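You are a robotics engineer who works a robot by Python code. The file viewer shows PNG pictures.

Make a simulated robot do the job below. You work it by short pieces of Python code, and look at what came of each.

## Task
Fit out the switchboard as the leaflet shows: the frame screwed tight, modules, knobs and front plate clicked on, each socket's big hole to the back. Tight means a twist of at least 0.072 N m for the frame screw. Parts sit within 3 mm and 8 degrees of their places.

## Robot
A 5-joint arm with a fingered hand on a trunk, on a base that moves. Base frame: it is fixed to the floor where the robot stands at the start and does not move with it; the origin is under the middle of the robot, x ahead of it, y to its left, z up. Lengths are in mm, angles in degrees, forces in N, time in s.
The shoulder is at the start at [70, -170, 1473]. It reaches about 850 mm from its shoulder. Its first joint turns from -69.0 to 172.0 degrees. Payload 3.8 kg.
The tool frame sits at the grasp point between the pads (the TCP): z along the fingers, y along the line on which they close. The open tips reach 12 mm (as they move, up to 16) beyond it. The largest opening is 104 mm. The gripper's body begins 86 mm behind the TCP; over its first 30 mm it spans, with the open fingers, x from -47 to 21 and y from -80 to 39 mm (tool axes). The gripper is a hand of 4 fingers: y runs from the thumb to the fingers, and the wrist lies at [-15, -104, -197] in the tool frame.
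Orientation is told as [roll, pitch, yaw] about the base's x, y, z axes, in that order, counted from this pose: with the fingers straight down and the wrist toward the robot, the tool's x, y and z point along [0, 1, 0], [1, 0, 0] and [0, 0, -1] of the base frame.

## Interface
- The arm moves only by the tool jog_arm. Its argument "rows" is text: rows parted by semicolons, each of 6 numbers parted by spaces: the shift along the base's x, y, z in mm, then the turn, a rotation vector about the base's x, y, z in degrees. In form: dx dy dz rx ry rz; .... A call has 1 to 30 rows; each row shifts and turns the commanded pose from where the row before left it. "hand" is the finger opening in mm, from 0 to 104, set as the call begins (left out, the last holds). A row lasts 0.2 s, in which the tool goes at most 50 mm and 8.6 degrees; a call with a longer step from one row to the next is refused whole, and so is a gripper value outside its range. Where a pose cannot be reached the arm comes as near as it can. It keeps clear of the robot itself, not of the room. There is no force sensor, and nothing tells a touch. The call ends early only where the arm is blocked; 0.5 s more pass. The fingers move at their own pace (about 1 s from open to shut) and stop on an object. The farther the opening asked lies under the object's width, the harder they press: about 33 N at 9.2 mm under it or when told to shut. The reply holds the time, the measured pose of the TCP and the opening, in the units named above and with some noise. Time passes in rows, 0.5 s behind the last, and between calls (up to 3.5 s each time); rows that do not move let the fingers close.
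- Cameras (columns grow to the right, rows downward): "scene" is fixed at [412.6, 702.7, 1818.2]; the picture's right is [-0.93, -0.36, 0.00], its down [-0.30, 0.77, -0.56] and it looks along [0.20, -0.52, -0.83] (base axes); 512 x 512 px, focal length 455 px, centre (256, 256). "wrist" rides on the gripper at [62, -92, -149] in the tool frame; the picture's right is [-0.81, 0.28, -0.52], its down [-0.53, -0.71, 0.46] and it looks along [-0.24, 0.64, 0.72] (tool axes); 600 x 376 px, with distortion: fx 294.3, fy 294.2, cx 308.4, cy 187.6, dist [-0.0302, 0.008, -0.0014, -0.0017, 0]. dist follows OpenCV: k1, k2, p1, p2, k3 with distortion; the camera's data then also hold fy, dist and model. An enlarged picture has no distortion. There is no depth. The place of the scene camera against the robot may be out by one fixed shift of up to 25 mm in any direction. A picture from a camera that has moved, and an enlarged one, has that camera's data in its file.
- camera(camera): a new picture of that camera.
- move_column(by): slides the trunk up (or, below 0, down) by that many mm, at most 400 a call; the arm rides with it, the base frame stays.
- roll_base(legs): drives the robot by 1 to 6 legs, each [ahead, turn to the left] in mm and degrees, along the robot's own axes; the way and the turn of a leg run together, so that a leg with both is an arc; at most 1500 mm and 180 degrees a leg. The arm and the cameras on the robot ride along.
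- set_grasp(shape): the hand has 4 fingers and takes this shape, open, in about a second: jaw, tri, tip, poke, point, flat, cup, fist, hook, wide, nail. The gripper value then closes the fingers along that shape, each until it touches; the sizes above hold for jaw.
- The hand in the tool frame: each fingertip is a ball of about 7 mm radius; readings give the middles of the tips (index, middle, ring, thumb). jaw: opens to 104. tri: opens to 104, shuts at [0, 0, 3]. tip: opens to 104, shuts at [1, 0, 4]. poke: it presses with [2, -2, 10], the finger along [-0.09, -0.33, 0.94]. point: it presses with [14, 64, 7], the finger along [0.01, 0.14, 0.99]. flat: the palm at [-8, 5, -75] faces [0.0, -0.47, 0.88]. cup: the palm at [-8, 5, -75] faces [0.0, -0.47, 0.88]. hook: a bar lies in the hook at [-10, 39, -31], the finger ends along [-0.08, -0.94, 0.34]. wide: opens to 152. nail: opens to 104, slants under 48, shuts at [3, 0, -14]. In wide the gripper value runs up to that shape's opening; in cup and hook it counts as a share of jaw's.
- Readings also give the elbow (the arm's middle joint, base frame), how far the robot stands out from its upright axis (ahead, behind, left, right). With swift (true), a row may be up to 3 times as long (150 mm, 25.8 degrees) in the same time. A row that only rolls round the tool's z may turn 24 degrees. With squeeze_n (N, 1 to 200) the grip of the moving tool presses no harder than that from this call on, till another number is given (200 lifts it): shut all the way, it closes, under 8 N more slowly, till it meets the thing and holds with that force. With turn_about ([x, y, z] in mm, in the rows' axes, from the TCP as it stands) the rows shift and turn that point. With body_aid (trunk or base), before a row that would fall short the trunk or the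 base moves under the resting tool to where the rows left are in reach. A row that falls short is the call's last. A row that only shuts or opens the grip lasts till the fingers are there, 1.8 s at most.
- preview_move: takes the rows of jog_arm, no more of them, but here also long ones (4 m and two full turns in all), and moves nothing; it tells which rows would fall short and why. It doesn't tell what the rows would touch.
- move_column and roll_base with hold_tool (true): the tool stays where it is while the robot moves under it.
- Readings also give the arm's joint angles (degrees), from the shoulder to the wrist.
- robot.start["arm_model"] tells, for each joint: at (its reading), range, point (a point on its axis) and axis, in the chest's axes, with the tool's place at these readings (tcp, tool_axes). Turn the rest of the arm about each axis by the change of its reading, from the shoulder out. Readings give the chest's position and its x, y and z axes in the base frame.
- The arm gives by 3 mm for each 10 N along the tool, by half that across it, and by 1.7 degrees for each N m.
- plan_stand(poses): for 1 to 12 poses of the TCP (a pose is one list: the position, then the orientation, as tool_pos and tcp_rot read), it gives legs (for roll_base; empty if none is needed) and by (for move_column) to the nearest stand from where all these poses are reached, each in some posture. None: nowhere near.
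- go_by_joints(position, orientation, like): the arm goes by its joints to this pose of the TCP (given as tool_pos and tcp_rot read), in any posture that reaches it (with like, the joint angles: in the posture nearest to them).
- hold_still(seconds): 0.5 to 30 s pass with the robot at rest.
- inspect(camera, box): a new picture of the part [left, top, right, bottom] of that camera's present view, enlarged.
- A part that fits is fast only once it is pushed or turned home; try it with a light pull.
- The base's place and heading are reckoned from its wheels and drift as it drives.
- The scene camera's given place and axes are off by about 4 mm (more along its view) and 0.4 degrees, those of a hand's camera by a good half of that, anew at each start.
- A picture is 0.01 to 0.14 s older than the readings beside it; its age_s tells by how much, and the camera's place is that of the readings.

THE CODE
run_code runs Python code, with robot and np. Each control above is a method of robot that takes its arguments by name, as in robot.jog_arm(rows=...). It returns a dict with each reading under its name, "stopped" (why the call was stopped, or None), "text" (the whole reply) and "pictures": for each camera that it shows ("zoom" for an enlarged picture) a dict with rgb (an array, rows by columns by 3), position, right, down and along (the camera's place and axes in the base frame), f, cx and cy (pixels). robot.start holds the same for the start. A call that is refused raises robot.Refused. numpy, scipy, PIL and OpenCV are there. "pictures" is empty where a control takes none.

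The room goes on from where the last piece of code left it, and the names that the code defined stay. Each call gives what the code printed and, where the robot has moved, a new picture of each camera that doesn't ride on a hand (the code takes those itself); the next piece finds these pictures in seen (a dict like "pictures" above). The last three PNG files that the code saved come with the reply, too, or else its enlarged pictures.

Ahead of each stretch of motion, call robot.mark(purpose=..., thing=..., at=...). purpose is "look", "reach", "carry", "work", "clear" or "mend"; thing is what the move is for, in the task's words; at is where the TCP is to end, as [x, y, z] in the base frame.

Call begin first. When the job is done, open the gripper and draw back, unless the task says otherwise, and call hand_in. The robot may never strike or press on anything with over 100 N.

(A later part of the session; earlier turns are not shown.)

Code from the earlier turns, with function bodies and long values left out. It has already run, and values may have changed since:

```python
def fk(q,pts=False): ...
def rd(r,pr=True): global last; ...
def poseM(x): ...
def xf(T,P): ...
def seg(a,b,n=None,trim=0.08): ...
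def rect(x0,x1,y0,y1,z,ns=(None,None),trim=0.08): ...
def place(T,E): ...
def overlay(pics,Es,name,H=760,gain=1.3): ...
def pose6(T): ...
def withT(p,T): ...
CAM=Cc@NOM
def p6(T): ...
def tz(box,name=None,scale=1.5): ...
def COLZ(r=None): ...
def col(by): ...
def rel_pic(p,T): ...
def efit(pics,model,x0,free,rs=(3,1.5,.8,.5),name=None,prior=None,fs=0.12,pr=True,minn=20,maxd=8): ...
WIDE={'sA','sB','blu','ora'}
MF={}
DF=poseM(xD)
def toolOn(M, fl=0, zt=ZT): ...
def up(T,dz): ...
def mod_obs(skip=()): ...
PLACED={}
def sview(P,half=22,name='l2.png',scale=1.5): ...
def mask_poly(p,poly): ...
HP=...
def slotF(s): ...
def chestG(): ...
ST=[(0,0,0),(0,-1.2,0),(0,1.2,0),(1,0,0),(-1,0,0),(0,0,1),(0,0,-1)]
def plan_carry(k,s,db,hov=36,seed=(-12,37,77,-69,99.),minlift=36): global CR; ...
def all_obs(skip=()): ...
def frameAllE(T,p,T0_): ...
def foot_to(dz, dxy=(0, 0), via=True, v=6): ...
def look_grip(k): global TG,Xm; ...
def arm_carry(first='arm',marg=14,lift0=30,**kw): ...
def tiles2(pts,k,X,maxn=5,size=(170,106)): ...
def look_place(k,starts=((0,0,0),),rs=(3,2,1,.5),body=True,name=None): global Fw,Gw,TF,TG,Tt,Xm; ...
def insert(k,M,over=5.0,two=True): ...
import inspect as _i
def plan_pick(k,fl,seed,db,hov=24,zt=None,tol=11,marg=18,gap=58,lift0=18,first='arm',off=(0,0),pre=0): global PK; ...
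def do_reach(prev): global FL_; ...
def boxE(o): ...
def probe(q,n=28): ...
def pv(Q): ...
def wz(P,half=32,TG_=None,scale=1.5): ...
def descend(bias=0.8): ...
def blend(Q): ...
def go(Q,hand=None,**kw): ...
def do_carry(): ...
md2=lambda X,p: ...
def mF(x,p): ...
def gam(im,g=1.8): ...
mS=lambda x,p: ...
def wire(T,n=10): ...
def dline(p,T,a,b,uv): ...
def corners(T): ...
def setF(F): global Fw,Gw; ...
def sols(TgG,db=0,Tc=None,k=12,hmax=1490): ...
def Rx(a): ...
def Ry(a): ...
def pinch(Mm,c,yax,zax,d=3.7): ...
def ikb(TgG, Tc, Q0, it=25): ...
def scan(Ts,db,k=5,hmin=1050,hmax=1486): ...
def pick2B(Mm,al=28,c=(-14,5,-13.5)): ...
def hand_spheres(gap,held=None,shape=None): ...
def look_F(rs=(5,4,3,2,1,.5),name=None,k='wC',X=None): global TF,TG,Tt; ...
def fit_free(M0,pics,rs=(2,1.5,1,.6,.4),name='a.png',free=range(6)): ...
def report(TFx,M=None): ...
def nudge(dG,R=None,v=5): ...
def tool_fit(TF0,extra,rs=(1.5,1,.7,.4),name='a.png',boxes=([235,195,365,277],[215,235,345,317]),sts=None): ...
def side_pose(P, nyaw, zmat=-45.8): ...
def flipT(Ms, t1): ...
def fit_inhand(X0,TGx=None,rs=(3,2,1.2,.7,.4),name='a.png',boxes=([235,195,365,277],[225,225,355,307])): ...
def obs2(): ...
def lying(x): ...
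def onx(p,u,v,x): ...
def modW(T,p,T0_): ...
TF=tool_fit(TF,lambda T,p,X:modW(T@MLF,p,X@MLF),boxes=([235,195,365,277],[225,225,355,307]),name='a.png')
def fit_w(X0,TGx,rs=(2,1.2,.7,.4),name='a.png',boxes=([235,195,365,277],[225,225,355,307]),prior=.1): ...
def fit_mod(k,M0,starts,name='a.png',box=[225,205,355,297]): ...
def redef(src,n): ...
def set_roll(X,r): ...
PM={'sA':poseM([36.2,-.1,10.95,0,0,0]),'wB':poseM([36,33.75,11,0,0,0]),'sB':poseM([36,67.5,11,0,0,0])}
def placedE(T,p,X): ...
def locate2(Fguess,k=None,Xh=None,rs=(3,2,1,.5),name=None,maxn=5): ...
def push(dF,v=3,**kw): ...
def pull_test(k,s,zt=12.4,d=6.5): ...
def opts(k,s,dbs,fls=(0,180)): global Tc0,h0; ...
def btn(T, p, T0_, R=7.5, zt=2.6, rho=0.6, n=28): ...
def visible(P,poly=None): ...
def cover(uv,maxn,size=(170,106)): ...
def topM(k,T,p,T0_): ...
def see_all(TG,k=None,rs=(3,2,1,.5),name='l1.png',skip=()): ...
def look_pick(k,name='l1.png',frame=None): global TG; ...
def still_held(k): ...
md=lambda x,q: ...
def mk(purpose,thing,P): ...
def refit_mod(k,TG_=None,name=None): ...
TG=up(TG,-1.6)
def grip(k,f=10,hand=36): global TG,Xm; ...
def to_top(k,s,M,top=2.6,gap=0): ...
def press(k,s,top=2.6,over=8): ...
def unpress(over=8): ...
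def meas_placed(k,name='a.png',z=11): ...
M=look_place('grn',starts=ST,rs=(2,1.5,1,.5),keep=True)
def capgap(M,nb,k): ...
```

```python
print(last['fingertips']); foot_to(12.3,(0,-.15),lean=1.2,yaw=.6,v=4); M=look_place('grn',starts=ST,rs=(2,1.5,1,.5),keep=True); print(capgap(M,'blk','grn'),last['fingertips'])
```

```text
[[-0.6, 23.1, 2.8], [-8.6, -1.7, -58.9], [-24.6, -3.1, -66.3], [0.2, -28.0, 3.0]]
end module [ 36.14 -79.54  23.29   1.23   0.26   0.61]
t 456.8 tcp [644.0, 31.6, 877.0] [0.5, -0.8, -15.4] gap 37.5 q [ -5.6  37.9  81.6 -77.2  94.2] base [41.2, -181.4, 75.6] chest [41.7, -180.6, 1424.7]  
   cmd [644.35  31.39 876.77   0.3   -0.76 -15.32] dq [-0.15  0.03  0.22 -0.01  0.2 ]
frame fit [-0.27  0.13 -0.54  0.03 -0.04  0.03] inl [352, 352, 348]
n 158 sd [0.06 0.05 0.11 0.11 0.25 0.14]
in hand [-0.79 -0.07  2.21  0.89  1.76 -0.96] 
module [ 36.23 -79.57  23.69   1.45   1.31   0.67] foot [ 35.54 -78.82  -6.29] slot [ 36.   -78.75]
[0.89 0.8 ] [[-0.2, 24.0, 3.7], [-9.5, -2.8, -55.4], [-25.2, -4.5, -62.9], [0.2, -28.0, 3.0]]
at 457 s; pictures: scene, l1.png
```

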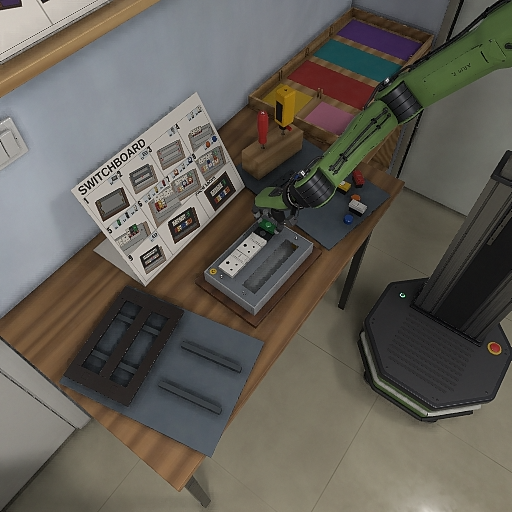

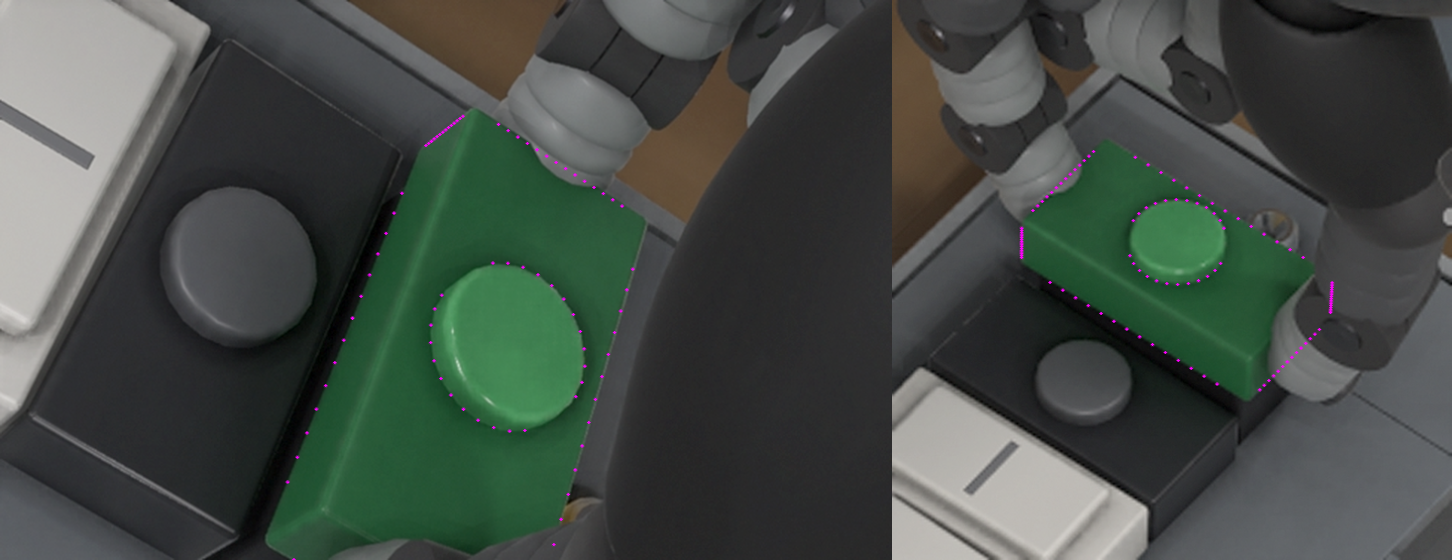

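```python
mk('work','green module',xf(DF,[36,-78.8,22])); push([0,0,-7.5],v=4); M=look_place('grn',starts=[(0,0,0),(0,0,-1.5),(0,0,1.5)],rs=(2,1.5,1,.5),keep=True); print(pose6(TF),last['fingertips'])
assert M[2,3]<20.5
Mc=to_top('grn','B6',M)
```

```text
t 457.9 tcp [643.4, 31.9, 871.1] [0.3, -0.2, -15.4] gap 38.2 q [ -4.7  37.3  79.7 -76.   93.5] base [41.2, -181.4, 75.6] chest [41.7, -180.8, 1424.6]  
   cmd [644.05  31.09 869.6    0.52  -0.26 -15.31] dq [ 0.48 -0.07 -0.22 -0.25 -0.4 ]
frame fit [-0.13 -0.68  0.17 -0.08  0.07  0.01] inl [367, 365, 360]
n 131 sd [0.07 0.06 0.11 0.09 0.2  0.14]
in hand [-0.62 -0.52  6.03  0.87  1.41 -0.83] 
module [ 36.59 -79.14  20.93   1.2    1.58   0.8 ] foot [ 35.75 -78.52  -9.06] slot [ 36.   -78.75]
[ 37.87 -78.54  14.9    0.33   0.16   1.62] [[-0.9, 24.8, 3.3], [-8.4, -3.1, -54.1], [-24.1, -5.0, -61.2], [0.0, -28.8, 3.4]]
Traceback (most recent call last):
  File "code346", line 2, in <module>
    assert M[2,3]<20.5
           ^^^^^^^^^^^
AssertionError
at 458 s; pictures: scene, l1.png
```

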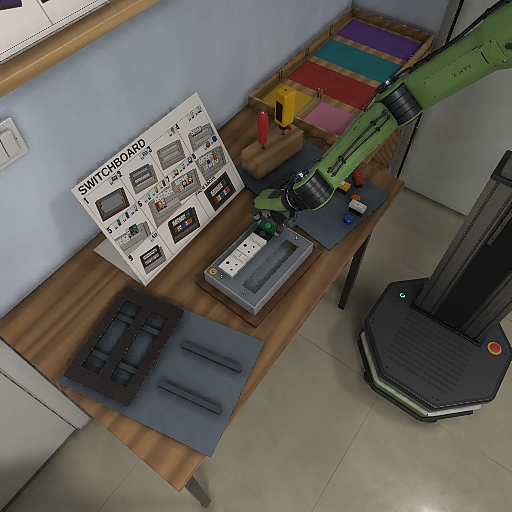

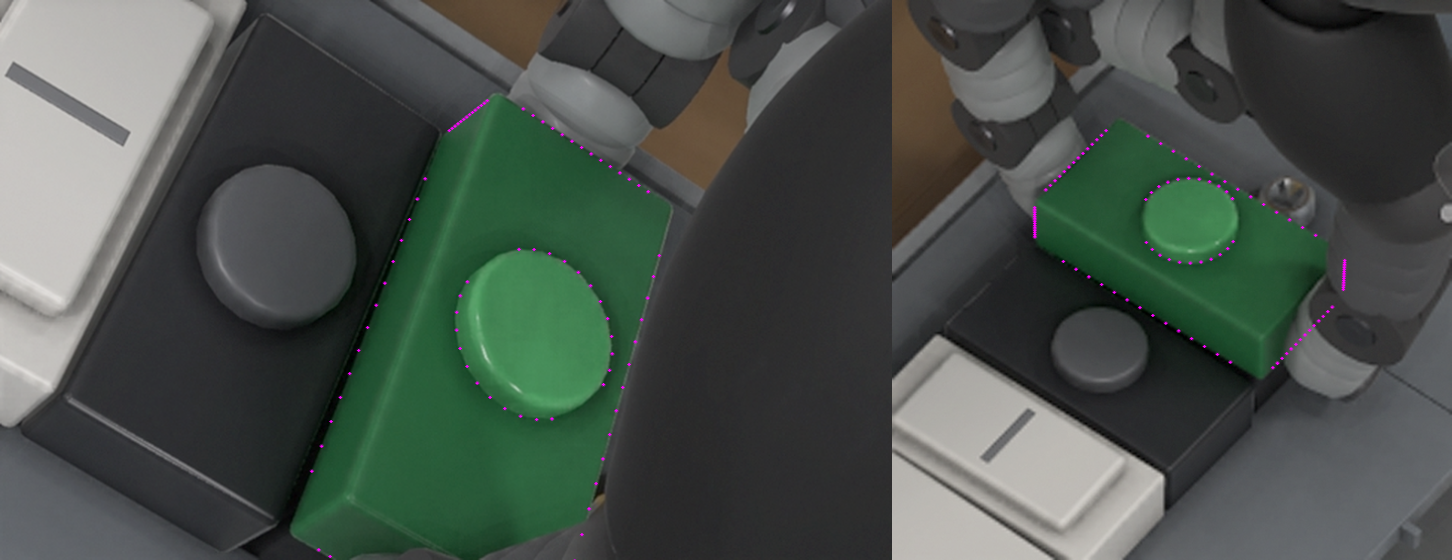

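```python
print(capgap(M,'blk','grn')); Mc=to_top('grn','B6',M); print(capgap(Mc,'blk','grn'))
```

```text
[0.56 0.37]
t 460.7 tcp [642.2, 32.2, 891.3] [0.2, -1.5, -17.1] gap 54.2 q [ -5.4  38.6  84.2 -81.4  95.3] base [41.2, -181.4, 75.6] chest [41.9, -180.6, 1424.7]  
   cmd [643.09  33.37 893.06  -0.11  -1.55 -16.99] dq [-0.22  0.05 -0.08  0.32  0.36]
t 463.2 tcp [642.2, 32.1, 891.2] [0.2, -1.5, -17.1] gap 0.0 q [ -5.4  38.5  84.2 -81.4  95.3] base [41.2, -181.4, 75.6] chest [41.9, -180.5, 1424.7]  
frame fit [1.1  1.22 0.56 0.1  0.05 0.08] inl [372, 372, 364]
TF [ 36.24 -78.85  36.04   0.15  -1.22  -0.14]
[[3.0, 5.2, 4.5], [-8.4, -3.9, -47.5], [-25.3, -6.9, -55.1], [-0.1, -8.2, 4.7]]
grn 113 [ 36.36 -79.45  21.06   1.87   1.59   0.66]
[0.7  0.61]
at 463 s; pictures: scene, a.png
```

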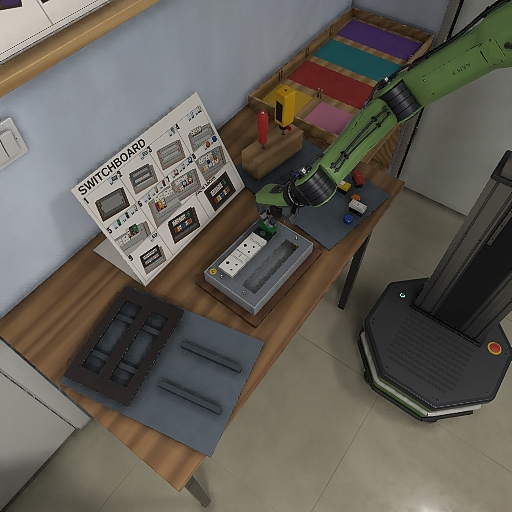

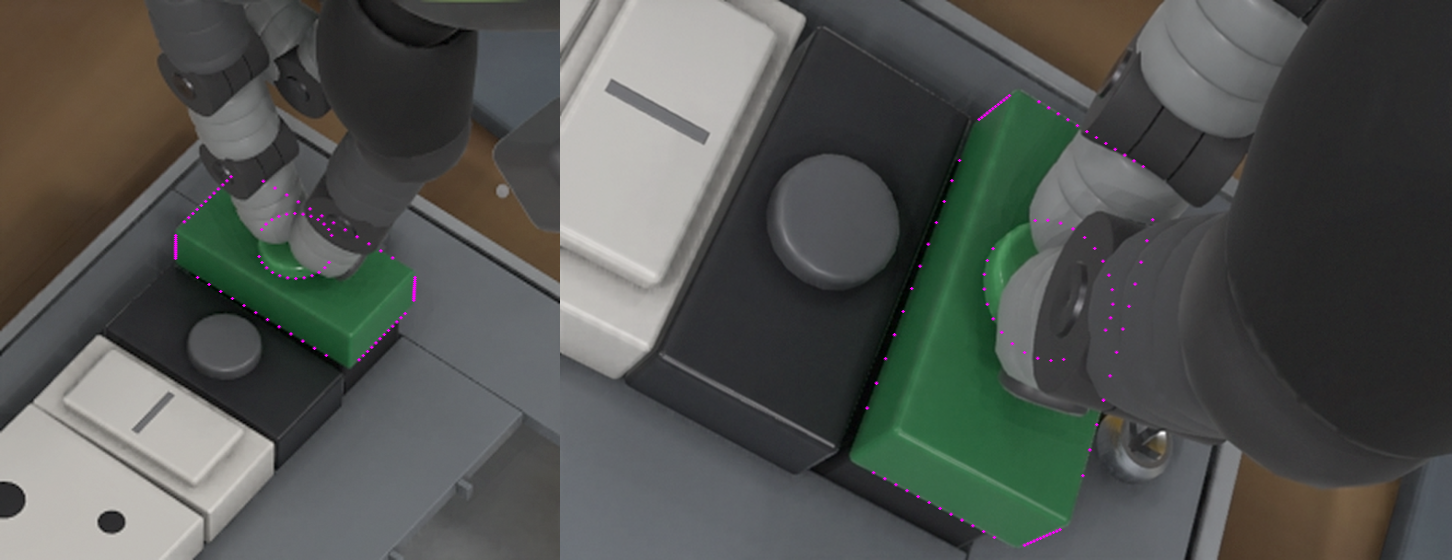

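```python
Mc=press('grn','B6',over=-1.5); Mc=fit_mod('grn',up(slotF('B6'),4),[up(slotF('B6'),z) for z in(2,4,6,8,10)])
```

```text
t 464.3 tcp [643.3, 33.2, 884.3] [0.2, -1.1, -17.0] gap 0.0 q [ -4.8  38.   82.2 -79.8  94.7] base [41.2, -181.4, 75.6] chest [40.9, -180.8, 1424.9]  
   cmd [642.76  31.06 881.96   0.18  -0.92 -17.08] dq [ 0.28  0.11  0.14 -0.43 -0.38]
frame fit [ 0.21 -1.06  0.14  0.05 -0.1  -0.09] inl [353, 348, 346]
TF [ 37.19 -78.32  28.97   0.12  -0.68   0.  ]
[[1.6, 3.3, 4.2], [-9.1, -3.3, -53.0], [-24.4, -6.1, -61.4], [-1.8, -7.0, 4.0]]
grn 66 [ 37.45 -80.54   9.26  -0.1   -7.47  -1.22]
grn 98 [ 35.06 -80.22  15.99   2.1   -3.55   0.69]
at 464 s; pictures: scene, a.png
```

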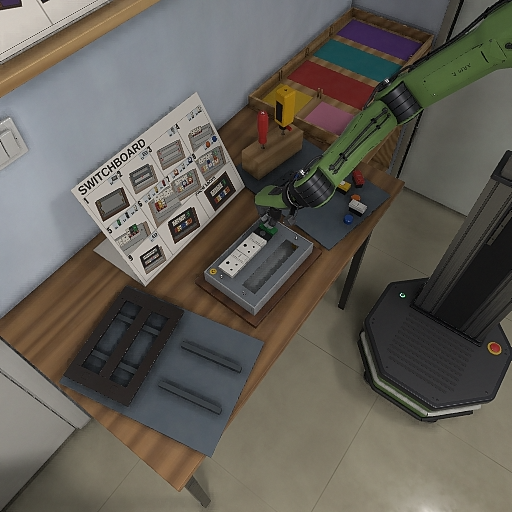

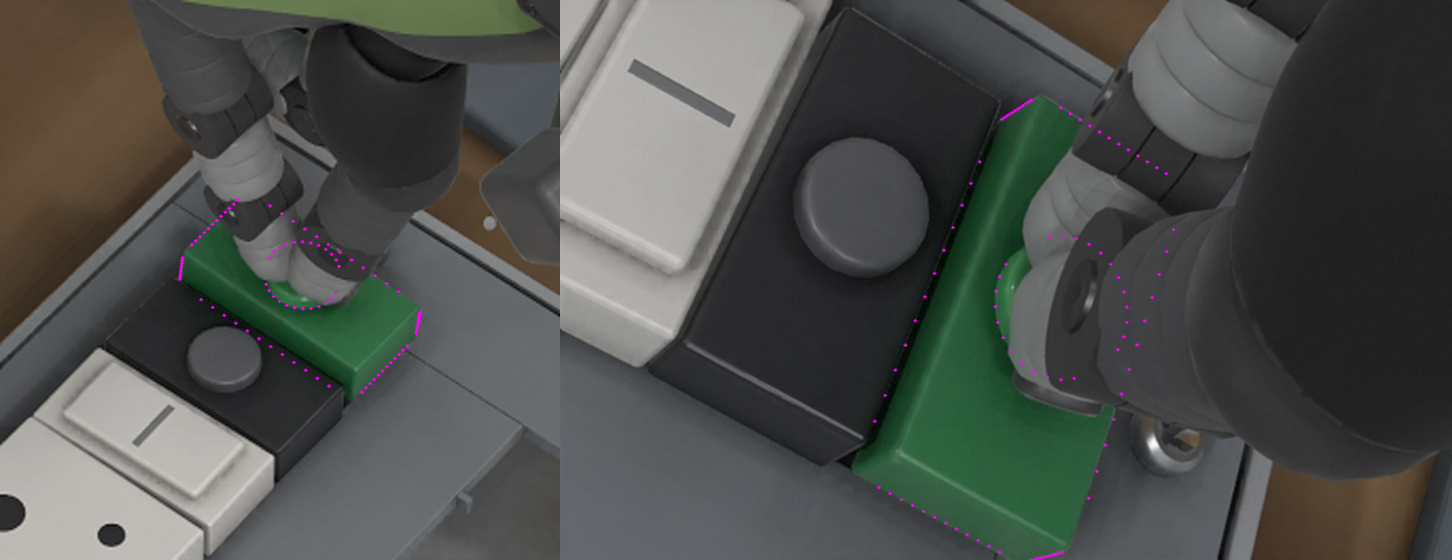

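```python
push([1.8,-1.8,-9.5],v=4); look_F(rs=(3,2,1,.5)); print(last['fingertips']); Mc=fit_mod('grn',up(slotF('B6'),1),[up(slotF('B6'),z) for z in(0,1.5,3)])
```

```text
t 465.3 tcp [643.5, 33.8, 876.4] [0.5, -0.5, -16.8] gap 0.0 q [ -4.6  37.6  80.6 -77.8  94.8] base [41.2, -181.3, 75.6] chest [39.5, -179.7, 1424.3]  
   cmd [644.05  31.32 875.05   0.08  -0.63 -16.91] dq [0.02 0.05 0.43 0.02 0.23]
frame fit [-0.11  1.12  0.05  0.05 -0.01  0.01] inl [362, 360, 360]
TF [ 37.15 -77.65  22.31   0.68  -0.26   0.17]
[[2.0, 4.3, 3.4], [-9.8, -3.5, -56.0], [-25.3, -4.9, -63.1], [-0.7, -6.4, 2.7]]
grn 84 [ 36.83 -80.19   8.99  -2.57  -2.21  -0.89]
at 465 s; pictures: scene, a.png
```

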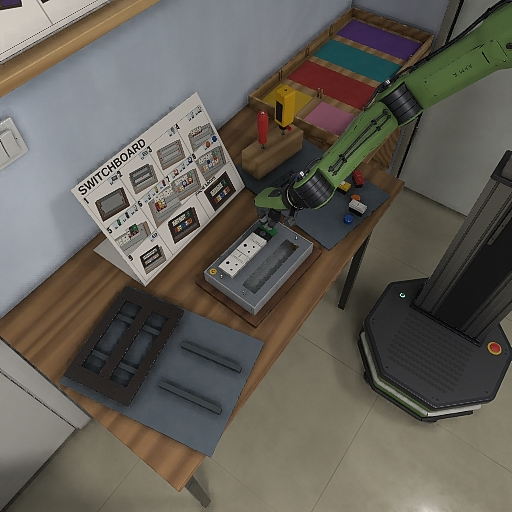

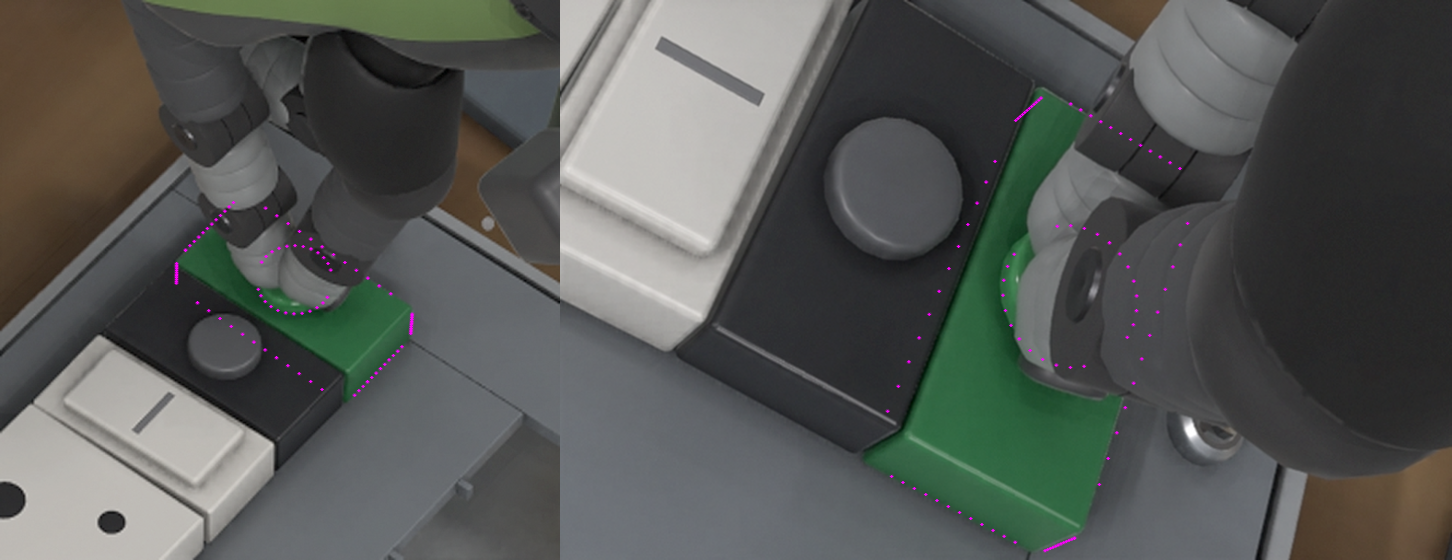

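```python
def fit_mod(k,M0,starts,name='a.png',box=[225,205,355,297]):
    pS=rel_pic(sview(xf(DF@M0,[0,0,-3]),half=22,name=None,scale=1.5),DF); zS=withT(mask_poly(tz(box,None,1.5),HP),TF@CAM); best=None; w=(22.2 if k in WIDE else 10.95)-.25
    E0=np.vstack([rect(-22.25,22.25,-w,w,-.25,(20,14)),seg((-22.3,-w,-10.7),(-22.3,w,-10.7),12,.1)])
    for Mi in starts:
        md=lambda x,p:np.vstack([place(Mi@poseM(x),E0)]+topM(k,Mi@poseM(x),p,Mi))
        try: x=efit([pS,zS],md,np.zeros(6),range(6),rs=(1.5,1,.6,.4),prior=lambda y:y*[.1,.1,.05,.15,.1,.1],pr=False)
        except RuntimeError: continue
        if best is None or efit.n>best[0]: best=(efit.n,Mi@poseM(x),[md(x,p) for p in(pS,zS)])
    overlay([pS,zS],best[2],name,H=560); print(k,best[0],p6(best[1])); return best[1]
Mc=fit_mod('grn',up(slotF('B6'),1),[up(slotF('B6'),z) for z in(0,1.5,3)])
assert Mc[2,3]<11.7
unpress(); Mc=pull_test('grn','B6')
```

```text
grn 101 [ 35.75 -78.5   11.48  -0.73  -0.48   0.05]
t 466.4 tcp [643.0, 30.9, 882.1] [0.0, -1.0, -16.8] gap 0.0 q [ -5.1  38.1  82.4 -79.7  94.9] base [41.2, -181.4, 75.6] chest [41.5, -182.0, 1424.8]  
   cmd [644.51  34.32 887.42   0.47  -1.12 -16.88] dq [-0.41 -0.06 -0.33  0.29  0.03]
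frame fit [ 0.42 -0.81  0.16 -0.02  0.03  0.01] inl [361, 360, 358]
TF [ 37.18 -79.81  27.51   0.04  -0.74   0.09]
t 469.2 tcp [643.1, 33.8, 867.6] [0.2, 0.2, -16.8] gap 53.9 q [ -3.9  36.8  78.9 -77.   94.1] base [41.2, -181.4, 75.6] chest [41.5, -182.2, 1424.9]  
   cmd [643.61  30.55 868.86   0.05   0.07 -16.98] dq [ 0.1  -0.12  0.04 -0.02 -0.13]
frame fit [-1.59  0.73 -1.83  0.05 -0.03 -0.  ] inl [440, 437, 436]
TF [ 35.91 -77.62  12.92   0.17   0.5    0.1 ]
t 470.5 tcp [642.7, 33.1, 867.3] [0.2, 0.2, -16.8] gap 39.4 q [ -3.9  36.8  78.7 -76.8  94.1] base [41.2, -181.4, 75.6] chest [41.8, -182.1, 1424.9]  
[[-0.3, 26.9, 4.6], [-9.0, -3.8, -53.0], [-24.7, -6.5, -59.8], [-0.2, -28.4, 2.6]]
t 471.6 tcp [643.3, 33.0, 874.4] [0.0, -0.5, -16.9] gap 35.3 q [ -4.3  37.4  80.3 -78.2  94.4] base [41.2, -181.4, 75.6] chest [41.4, -182.1, 1424.9]  
   cmd [642.92  31.42 874.42   0.02  -0.25 -16.91] dq [-0.04  0.16  0.13 -0.12  0.07]
[[1.3, 21.3, 3.6], [-9.2, -2.9, -56.1], [-24.6, -6.3, -61.7], [0.3, -23.0, 1.3]]
frame fit [ 0.39 -0.13  2.05 -0.   -0.1  -0.03] inl [404, 402, 396]
TF [ 37.11 -78.23  19.72   0.08   0.01   0.06]
grn 126 [ 35.85 -78.52  11.07   0.93   0.53  -0.26]
at 472 s; pictures: scene, a.png
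```

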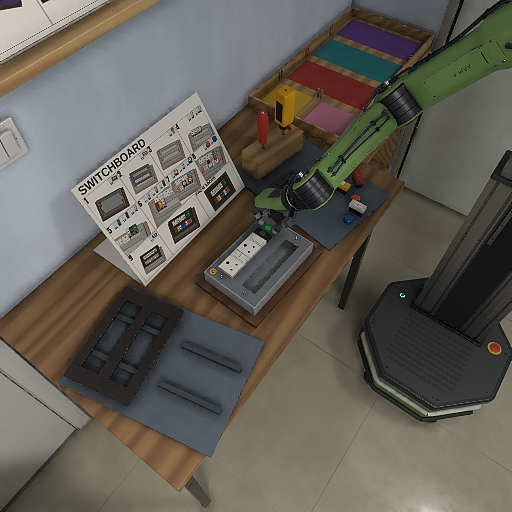

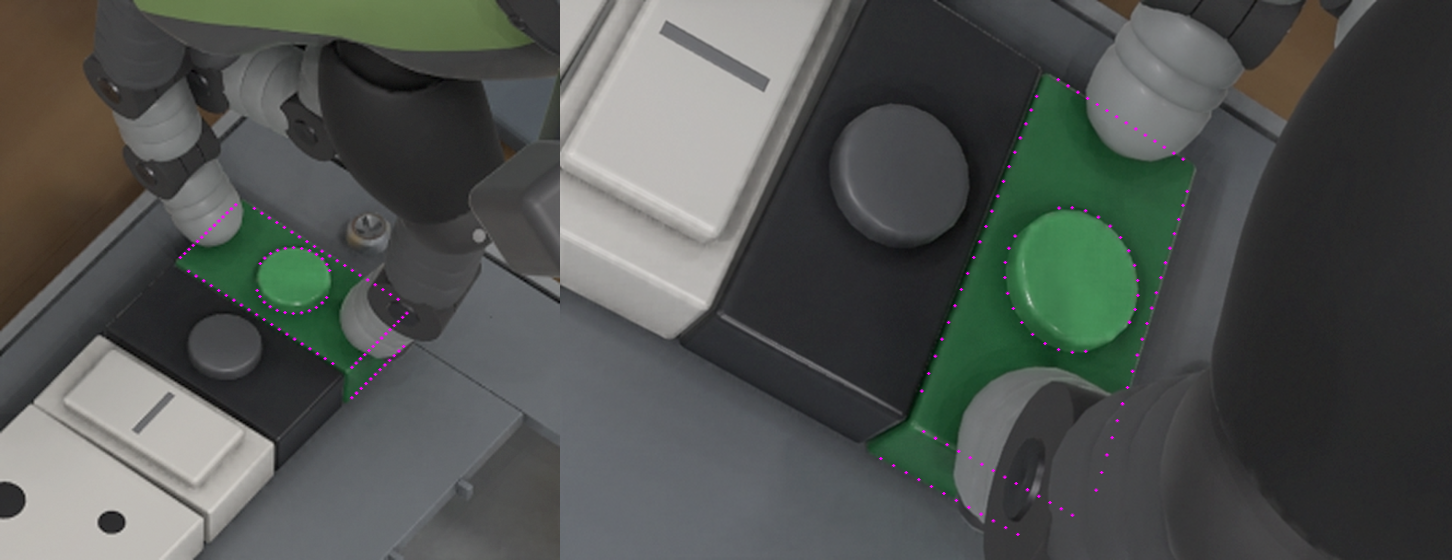

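```python
PLACED['grn']=slotF('B6'); PM['grn']=poseM([35.85,-78.6,11,0,0,0]); frameAllE.c.clear()
Tc0=chestG(); h0=COLZ(); print(h0); dbs=list(range(-240,241,30)); rows={}
names=[(k,f) for k in('red','yel','wD','wA','blu','ora') for f in((0,180) if k not in WIDE else (0,90,180,270))]; Ts=[toolOn(poseM(MF[k]),f) for k,f in names]+[DF@toolOn(slotF('F%d'%i)) for i in range(1,7)]; names+=['F%d'%i for i in range(1,7)]
R_=[scan(Ts,db,k=8,hmax=1490,hmin=1150) for db in dbs]
print('%14s'%'',' '.join('%7d'%d for d in dbs))
for i,n in enumerate(names):
    if max(r[2][i] for r in R_)>=0: print('%14s'%str(n),' '.join('%4d/%-2d'%(r[1][i],r[2][i]) if r[2][i]>=0 else '   -   ' for r in R_))
```

```text
1425.0
                  -240    -210    -180    -150    -120     -90     -60     -30       0      30      60      90     120     150     180     210     240
    ('red', 0) 1415/11 1439/16 1459/20 1475/24 1487/28    -       -       -       -       -       -    1483/14 1466/8  1440/0     -       -       -   
  ('red', 180) 1314/3  1328/1     -       -       -       -       -       -       -       -       -       -       -       -       -       -       -   
    ('yel', 0) 1344/22 1360/25 1371/28 1377/31 1378/28 1375/22 1366/14 1349/5     -       -       -       -       -       -       -       -       -   
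     ('wD', 0)    -    1256/7  1336/18 1387/26 1425/32 1456/38 1482/43    -       -       -       -       -       -       -       -       -       -   
   ('wD', 180)    -       -    1156/10 1191/7  1219/5  1242/3  1261/2  1278/0     -       -       -       -       -       -       -       -       -   
     ('wA', 0)    -       -       -    1257/1  1271/5  1279/8  1280/7  1276/4  1265/1     -       -       -       -       -       -       -       -   
   ('wA', 180) 1226/2     -       -       -       -       -       -       -       -       -       -       -       -       -       -       -       -   
    ('blu', 0) 1429/59 1444/59 1454/57 1460/52 1461/46 1456/40 1445/32 1422/23    -       -       -       -       -       -       -       -       -   
   ('blu', 90) 1242/13 1266/12 1288/11 1308/11 1325/10 1341/9  1355/9  1367/8  1378/8  1386/7  1392/7  1395/6  1397/6  1396/5  1393/5  1386/4  1376/4 
  ('blu', 270) 1341/17 1384/11 1413/3     -       -       -       -       -       -       -       -       -       -       -       -       -       -   
   ('ora', 90) 1436/41 1448/44 1457/43 1461/38 1462/33 1459/28 1451/22 1436/15 1411/5     -       -       -       -       -       -       -       -   
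  ('ora', 180) 1352/14 1376/15 1399/16 1421/17 1440/17 1456/18 1469/19 1480/19 1486/20 1489/20 1489/21 1484/21 1475/22 1461/15 1441/8  1413/0  1386/1 
            F1    -       -       -       -       -       -       -       -       -       -       -    1238/1  1293/9  1330/14 1356/19 1376/23 1389/26
            F2    -       -       -       -       -       -       -       -       -       -       -    1280/7  1320/13 1349/17 1370/21 1385/25 1396/28
            F3    -       -       -       -       -       -       -       -       -       -    1266/5  1310/11 1341/16 1364/20 1381/24 1392/27 1399/29
            F4    -       -       -       -       -       -       -       -       -    1270/5  1313/11 1343/16 1365/20 1381/24 1392/27 1398/29 1400/27
            F5    -       -       -       -       -       -       -       -    1274/6  1315/12 1344/16 1366/20 1381/24 1391/27 1397/29 1398/27 1394/20
            F6    -       -       -       -       -       -       -    1277/6  1317/12 1345/16 1366/20 1381/24 1391/27 1396/29 1396/26 1392/19 1381/11
at 472 s; pictures: none, as the robot has not moved
```

```python
src=_i.getsource(mod_obs).replace("O[k]=([m[0],m[1],-30],[22.5,22.2 if k in WIDE else 11,18],m[5])","O[k]=([m[0],m[1],-30],[22.5,22.2 if k in WIDE else 11,18],m[5])\n        if k in('blu','ora'): O[k+'_s']=([m[0],m[1],-10],[3,3,5],0)"); redef(src,'mo2')
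src=_i.getsource(all_obs).replace("if k not in skip}","if k not in skip and k[:-2] not in skip}"); redef(src,'ao3')
opts('red','F1',(100,110,120,160,170,180),fls=(0,))
P=plan_pick('red',0,[-53,29,88,-65,151],110,first='arm',hov=24)
```

```text
100 [-54  29  89 -66 152] h1478 m12 | [   7   38  103 -110   87] h1260 m4
110 [-56  30  90 -65 153] h1472 m10 | [   4   38  103 -108   89] h1278 m7
120 [-58  30  91 -64 154] h1466 m8 | [   2   37  103 -105   91] h1293 m9
160 - | [ -7  38 103 -99  96] h1339 m16
170 - | [ -9  38 103 -97  97] h1348 m17
180 - | [-11  38 103 -96  99] h1356 m19
[ -4.  37.  80. -78.  94.] [ 27. -87.  69.] [ 0.  0. -3.]
[-11.  38.  82. -77. 102.] [  24. -131.   48.] [ 0.6 -0.4 -7. ]
[-18.  36.  85. -76. 110.] [  -3. -183.   17.] [  0.8   1.8 -11.6]
[-25.  34.  87. -74. 118.] [ -27. -238.   -5.] [  0.7   3.4 -16.8]
[-32.  35.  89. -73. 125.] [ -26. -286.   -7.] [  1.3   2.5 -20.8]
[-39.  35.  92. -72. 133.] [ -31. -334.   -6.] [  1.9   2.2 -24.6]
[-46.  33.  95. -70. 140.] [ -62. -397.  -12.] [  1.1   3.7 -30.9]
[-53.  30.  96. -69. 148.] [ -82. -464.  -10.] [  0.2   3.3 -38.2]
[-60.  32.  96. -67. 156.] [ -68. -523.    7.] [  0.8  -0.5 -43.1]
[-60.  32.  96. -67. 156.] [ -68. -523.    7.] [  0.8  -0.5 -43.1]
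{'red': 1, 'box': 27, 'table': 19, 'wD': 16, 'wA': 17, 'yel': 2, 'blu': 13, 'ora': 8, 'ora_s': 26, 'ko': 11}
roll {'red': 6, 'yel': 27}
down {'red': 10, 'yel': 27}
pre 48.0 post 0.0 ideal 48.0 pick [-56.  30.  90. -65. 153.] hover [-60.  32.  96. -67. 156.] [ -66.71 -413.01    6.62    0.78   -0.5   -43.06] grasp [ -66.52 -412.94  -17.28    0.02   -0.01  -43.55]
at 472 s; pictures: none, as the robot has not moved
```

```python
print(pose6(TG), COLZ())
for first,pre in (('roll',0),('roll',40),('arm',55)):
    print('---',first,pre)
    plan_pick('red',0,[-55,30,89,-65,152],110,first=first,pre=pre)
```

```text
[ 25.98 -85.15  19.72   0.08   0.01  -3.03] 1425.0
--- roll 0
[ -4.  37.  80. -78.  94.] [28. 23. 69.] [ 0.  0. -3.]
[-11.  38.  86. -79. 101.] [ 20. -14.  62.] [ 0.5 -0.7 -4.8]
[-19.  40.  91. -79. 107.] [ 12. -54.  57.] [ 0.8 -1.4 -6.6]
[-27.  40.  95. -79. 114.] [  2. -99.  51.] [ 0.9 -1.5 -9.1]
[-34.  41.  98. -78. 121.] [  -9. -147.   42.] [  1.1  -1.  -12.7]
[-41.  40. 100. -77. 129.] [ -20. -201.   35.] [  1.   -0.5 -17.3]
[-49.  39. 102. -75. 138.] [ -32. -262.   29.] [  0.7  -0.2 -23.2]
[-55.  37. 100. -72. 147.] [ -47. -333.   19.] [  0.5  -0.1 -31.8]
[-60.  32.  96. -67. 156.] [ -67. -413.    7.] [  0.8  -0.5 -43.1]
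[-60.  32.  96. -67. 156.] [ -67. -413.    7.] [  0.8  -0.5 -43.1]
{'red': 10, 'box': 27, 'wA': 20, 'yel': 15, 'ora': 28, 'pblk': 29, 'pgrn': 26, 'ko': 29}
roll {}
down {'red': 10, 'yel': 27}
pre 48.0 post 0.0 ideal 48.0 pick [-56.  30.  90. -65. 153.] hover [-60.  32.  96. -67. 156.] [ -66.71 -413.01    6.62    0.78   -0.5   -43.06] grasp [ -66.52 -412.94  -17.28    0.02   -0.01  -43.55]
--- roll 40
[ -4.  37.  80. -78.  94.] [28. 23. 69.] [ 0.  0. -3.]
[-11.  38.  86. -79. 101.] [ 20. -14.  62.] [ 0.5 -0.7 -4.8]
[-19.  40.  91. -79. 107.] [ 12. -54.  57.] [ 0.8 -1.4 -6.6]
[-27.  40.  95. -79. 114.] [  2. -99.  51.] [ 0.9 -1.5 -9.1]
[-34.  41.  98. -78. 121.] [  -9. -147.   42.] [  1.1  -1.  -12.7]
[-41.  40. 100. -77. 129.] [ -20. -201.   35.] [  1.   -0.5 -17.3]
[-49.  39. 102. -75. 138.] [ -32. -262.   29.] [  0.7  -0.2 -23.2]
[-55.  37. 100. -72. 147.] [ -47. -333.   19.] [  0.5  -0.1 -31.8]
[-60.  32.  96. -67. 156.] [ -67. -413.    7.] [  0.8  -0.5 -43.1]
[-60.  32.  96. -67. 156.] [ -67. -413.    7.] [  0.8  -0.5 -43.1]
{'red': 10, 'box': 27, 'wA': 20, 'yel': 15, 'ora': 28, 'pblk': 29, 'pgrn': 26, 'ko': 29}
roll {}
down {'red': 10, 'yel': 27}
pre 48.0 post 0.0 ideal 48.0 pick [-56.  30.  90. -65. 153.] hover [-60.  32.  96. -67. 156.] [ -66.71 -413.01    6.62    0.78   -0.5   -43.06] grasp [ -66.52 -412.94  -17.28    0.02   -0.01  -43.55]
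--- arm 55
[ -4.  37.  80. -78.  94.] [ 27. -87.  76.] [ 0.  0. -3.]
[-12.  39.  86. -79. 101.] [  19. -126.   69.] [ 0.5 -0.9 -5. ]
[-20.  40.  91. -79. 108.] [   9. -169.   63.] [ 0.8 -1.3 -7.1]
[-28.  40.  96. -79. 115.] [  -1. -216.   56.] [ 0.9 -1.4 -9.7]
[-35.  41.  99. -78. 123.] [ -13. -269.   48.] [  0.7  -1.1 -13.5]
[-43.  40. 101. -77. 131.] [ -25. -328.   39.] [  0.4  -0.6 -18.7]
[-50.  38. 101. -75. 139.] [ -39. -391.   30.] [  0.   -0.2 -25.5]
[-55.  35.  99. -71. 148.] [ -53. -457.   21.] [  0.1  -0.1 -33.8]
[-60.  32.  96. -67. 156.] [ -68. -523.   14.] [  0.8  -0.5 -43.1]
[-60.  32.  96. -67. 156.] [ -68. -523.   14.] [  0.8  -0.5 -43.1]
{'red': 23, 'ora': 28}
roll {'red': 13}
down {'red': 10, 'yel': 27}
pre 55 post -7.0 ideal 48.0 pick [-56.  30.  90. -65. 153.] hover [-60.  32.  96. -67. 156.] [ -66.71 -413.01    6.62    0.78   -0.5   -43.06] grasp [ -66.52 -412.94  -17.28    0.02   -0.01  -43.55]
at 472 s; pictures: none, as the robot has not moved
```

```python
plan_pick('red',0,[-55,30,89,-65,152],110,first='roll',marg=22)
do_reach('green module')
look_pick('red')
```

```text
[ -4.  37.  80. -78.  94.] [28. 23. 69.] [ 0.  0. -3.]
[-11.  38.  86. -79. 101.] [ 21. -14.  62.] [ 0.6 -0.7 -5. ]
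[-19.  40.  91. -79. 107.] [ 11. -56.  57.] [ 0.7 -1.4 -6.9]
[-27.  40.  96. -79. 115.] [   1. -103.   50.] [ 0.8 -1.5 -9.5]
[-34.  41.  98. -78. 122.] [ -10. -151.   41.] [  1.   -1.  -13.3]
[-42.  40. 101. -77. 130.] [ -21. -207.   34.] [  0.8  -0.6 -18.1]
[-50.  39. 103. -76. 139.] [ -35. -270.   31.] [  0.2  -0.5 -23.9]
[-56.  37. 101. -73. 147.] [ -50. -339.   23.] [  0.1  -0.5 -32.2]
[-60.  32.  96. -67. 156.] [ -67. -413.    7.] [  0.8  -0.5 -43.1]
[-60.  32.  96. -67. 156.] [ -67. -413.    7.] [  0.8  -0.5 -43.1]
{'red': 10, 'box': 26, 'wA': 23, 'yel': 20, 'ora': 29, 'pgrn': 26}
roll {}
down {'red': 10, 'yel': 27}
pre 48.0 post 0.0 ideal 48.0 pick [-56.  30.  90. -65. 153.] hover [-60.  32.  96. -67. 156.] [ -66.71 -413.01    6.62    0.78   -0.5   -43.06] grasp [ -66.52 -412.94  -17.28    0.02   -0.01  -43.55]
t 473.0 tcp [643.0, 32.2, 874.7] [0.0, -0.3, -16.9] gap 59.1 q [ -4.3  37.3  80.1 -78.1  94.4] base [41.2, -181.4, 75.6] chest [41.6, -182.2, 1424.9]  
t 474.2 tcp [643.9, 32.4, 921.5] [0.0, -0.2, -17.0] gap 59.1 q [ -4.2  37.2  79.9 -77.9  94.3] base [41.2, -181.4, 75.6] chest [42.0, -180.0, 1473.4]  
t 475.9 tcp [670.1, 136.3, 922.0] [0.2, -0.1, -17.0] gap 59.1 q [ -4.2  37.2  79.9 -77.9  94.3] base [66.5, -77.1, 75.4] chest [68.9, -78.0, 1473.1]  
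t 479.4 tcp [474.6, -264.5, 860.2] [1.1, -0.8, -56.9] gap 59.1 q [-59.8  31.9  96.1 -67.4 156.1] base [66.5, -77.1, 75.4] chest [68.6, -76.3, 1472.8]  
   cmd [ 474.67 -263.11  860.93    1.08   -0.8   -56.92] dq [-0.04 -0.02 -0.1   0.07  0.1 ]
['wA', 'yel', 'red', 'blu', 'ora'] fit [-1.56 -0.03 -0.42  0.08  0.47 -0.07] [485, 484, 483]
read [ -66.69 -414.22    5.68    0.76   -0.52  -43.05] 
seen [ -65.17 -414.18    6.11    1.01   -0.91  -42.99] 
goal [ -66.51 -412.94  -17.28    0.      0.    -43.56]
at 479 s; pictures: scene, l1.png
```

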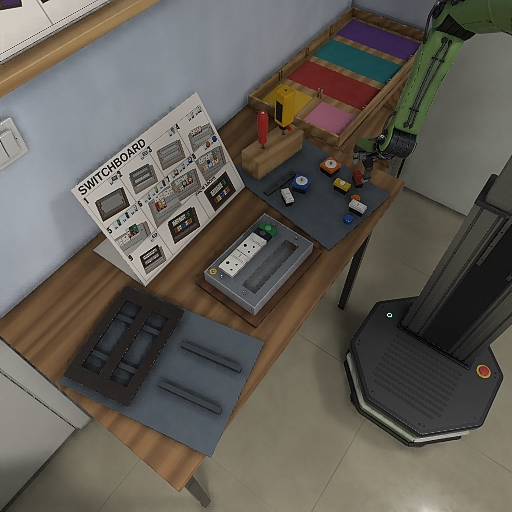

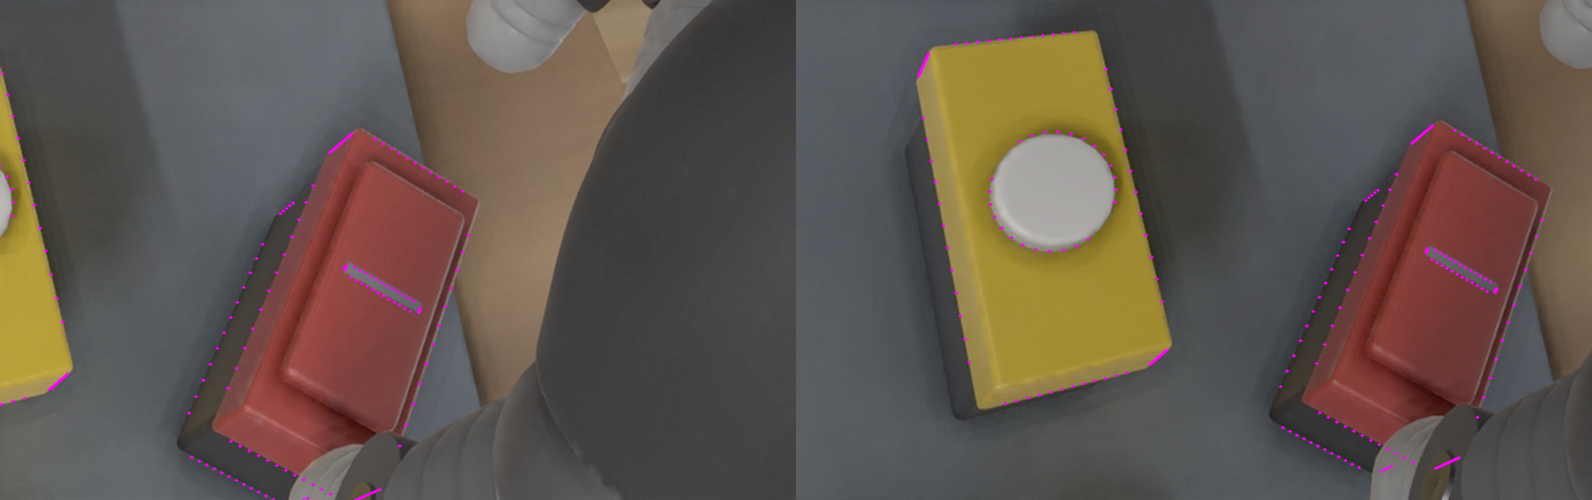

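```python
descend(0.8)
look_grip('red')
```

```text
end [ -66.57 -412.96  -18.11    0.23   -0.16  -43.41]
t 481.2 tcp [474.1, -262.8, 835.8] [0.4, 0.1, -57.2] gap 59.1 q [-56.   29.7  90.2 -64.4 153.1] base [66.5, -77.1, 75.4] chest [68.9, -76.1, 1472.8]  
   cmd [ 473.73 -262.3   836.55    0.3    -0.08  -57.45] dq [-0.29  0.13  0.04  0.29  0.05]
['wA', 'yel', 'red', 'blu', 'ora'] fit [-0.97 -0.47 -0.52  0.15  0.36  0.01] [451, 450, 450]
read [ -66.85 -413.89  -18.11    0.09    0.33  -43.23] 
seen [ -65.76 -413.46  -17.59    0.22   -0.03  -43.25] 
goal [ -66.51 -412.94  -17.28    0.      0.    -43.56]
n 94 sd [0.14 0.08 0.25 0.04 0.06 0.11]
by neighbours [-0.9  -0.12  1.91 -0.22  0.03 -0.32] own [-0.79 -0.06  2.17 -0.24  0.05 -0.36]
at 481 s; pictures: scene, l1.png
```

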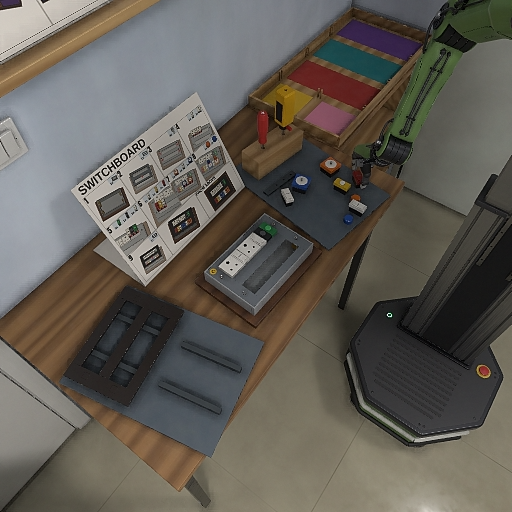

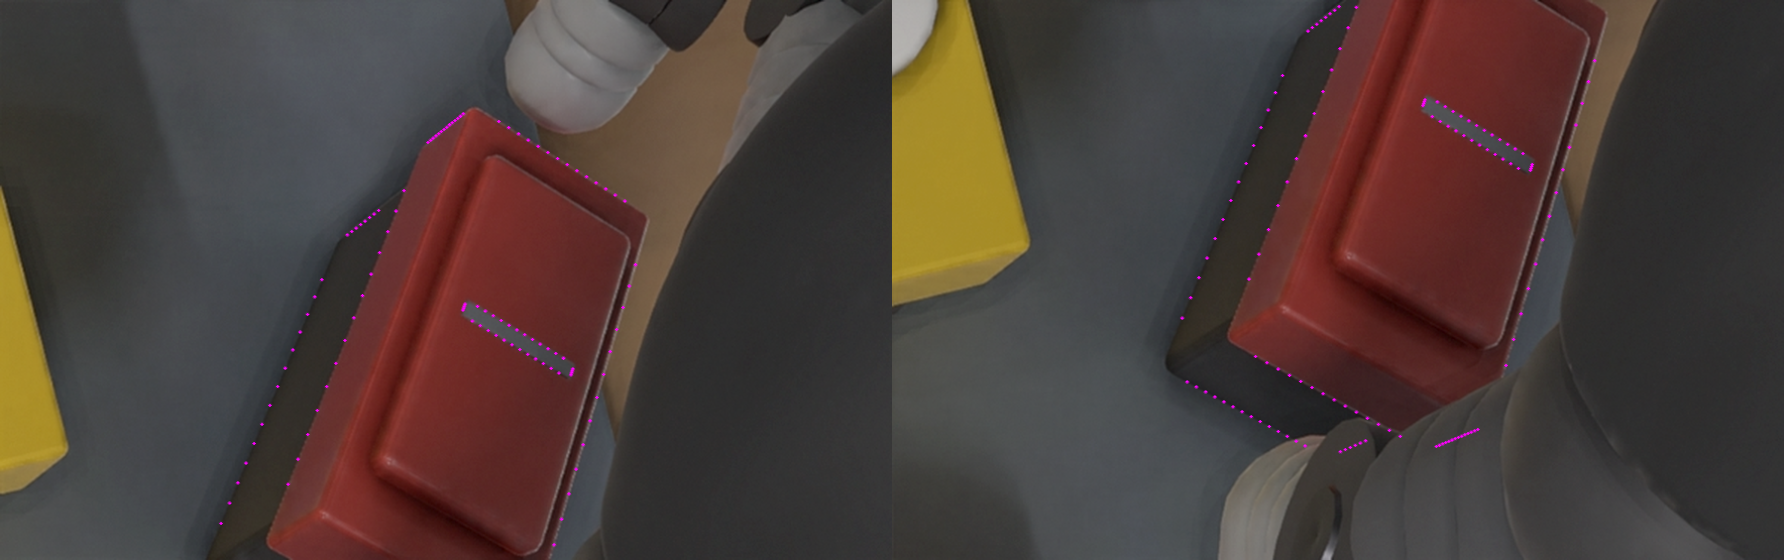

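```python
grip('red')
opts('red','F1',[30,50,70,90],fls=())
opts('yel','F2',[-230,-200,-170,-140,0,20,40,60],fls=(0,))
```

```text
t 482.7 tcp [475.5, -263.3, 837.0] [0.4, 0.1, -57.2] gap 39.1 q [-55.8  29.7  90.1 -64.3 153. ] base [66.5, -77.1, 75.4] chest [68.8, -76.2, 1472.8]  
[[-0.2, 26.1, 4.5], [-8.8, -4.0, -51.6], [-24.6, -6.8, -60.6], [0.4, -28.8, 3.1]]
['wA', 'yel', 'blu', 'ora'] fit [-0.88  0.85 -0.4   0.17  0.4  -0.13] [327, 326, 326]
n 158 sd [0.1  0.06 0.14 0.17 0.14 0.12]
in hand [-0.84 -0.53  2.98 -0.6  -0.16 -1.53] [ -66.91 -412.73  -14.97   -0.38   -0.2   -44.73]
30 [  -3   37  102 -102   94] h1320 m13
50 [ -7  38 103 -98  96] h1340 m16
70 [-11  38 103 -95  99] h1357 m19
90 [-15  38 103 -93 101] h1371 m22
-230 [-37  43 109 -81 116] h1379 m28 | -
-200 [-44  46 112 -79 121] h1376 m22 | -
-170 [-51  50 115 -77 128] h1367 m14 | -
-140 [-61  56 119 -76 138] h1350 m5 | -
0 - | [  -1   37  103 -103   93] h1310 m11
20 - | [  -6   37  103 -100   95] h1332 m15
40 - | [-10  38 103 -97  98] h1350 m18
60 - | [-14  38 104 -94 100] h1365 m20
at 483 s; pictures: scene, l1.png
```

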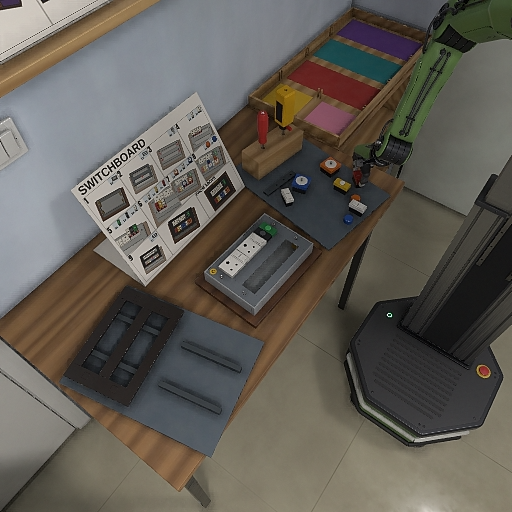

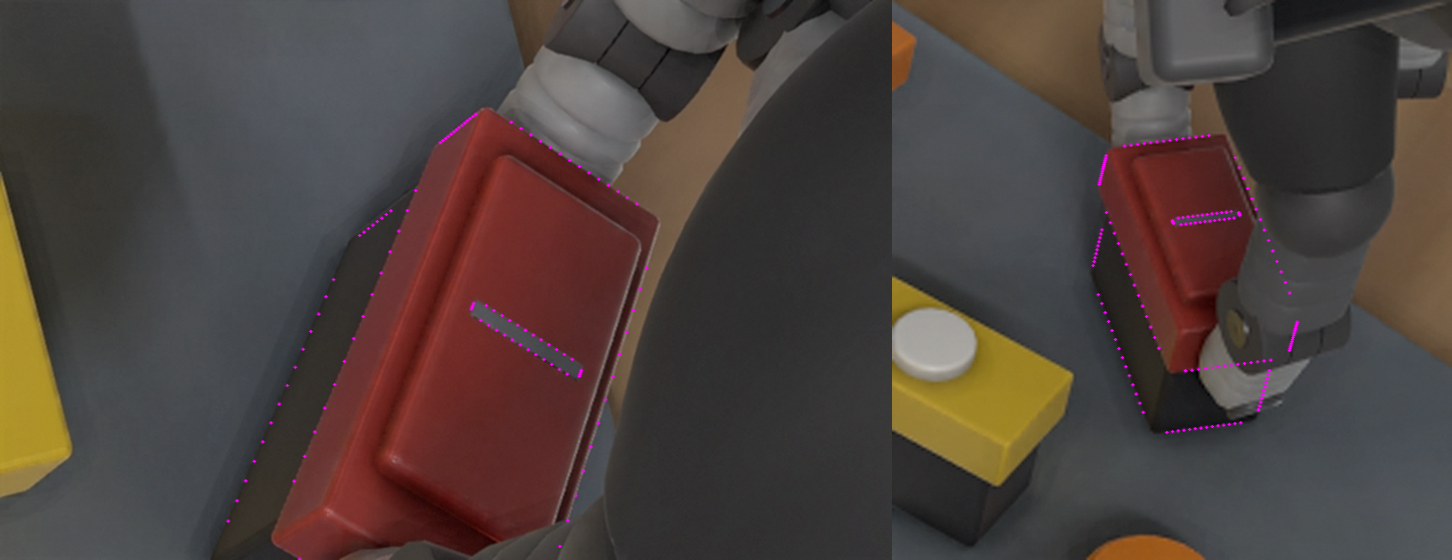

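```python
plan_carry('red','F1',60,minlift=40,seed=(-9,38,103,-97,97.))
arm_carry('arm',marg=20,lift0=46)
print(len(CR['Qa']), [pose6(CR['TcU']@fk(q)) for q in CR['Qa'][::5]])
```

```text
lift 13.0 then -104.1 h place 1360 [-10.  38. 104. -96.  97.] [-37.21  76.18  43.88   0.51  -0.79  -1.63]
[-61.  33.  98. -68. 157.] [ -66. -413.   28.] [  1.3  -0.7 -42.5]
[-59.  36. 104. -74. 150.] [ -62. -357.   42.] [ -0.   -0.6 -34.2]
[-55.  39. 108. -79. 143.] [ -58. -298.   58.] [ -0.6  -0.7 -26.4]
[-49.  41. 111. -84. 135.] [ -54. -238.   74.] [ -0.5  -1.  -19.5]
[-42.  42. 113. -88. 127.] [ -51. -180.   91.] [ -0.1  -1.5 -13.8]
[-35.  42. 112. -91. 119.] [ -47. -126.  106.] [ 0.3 -1.9 -9.3]
[-26.  41. 111. -93. 112.] [-44. -75. 121.] [ 0.5 -2.  -6.2]
[-18.  40. 108. -95. 104.] [-41. -28. 134.] [ 0.6 -1.6 -3.8]
[-10.  38. 104. -96.  97.] [-38.  16. 148.] [ 0.5 -0.8 -1.6]
[-10.  38. 104. -96.  97.] [-38.  16. 148.] [ 0.5 -0.8 -1.6]
{'yel': 19}
roll {}
18 [array([ -65.42, -413.39,   -4.94,    0.23,   -0.04,  -43.2 ]), array([ -65.49, -413.42,    4.72,    0.53,   -0.25,  -43.  ]), array([ -65.56, -413.45,   14.39,    0.83,   -0.44,  -42.81]), array([ -65.64, -413.48,   24.05,    1.15,   -0.61,  -42.61])]
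at 483 s; pictures: none, as the robot has not moved
```

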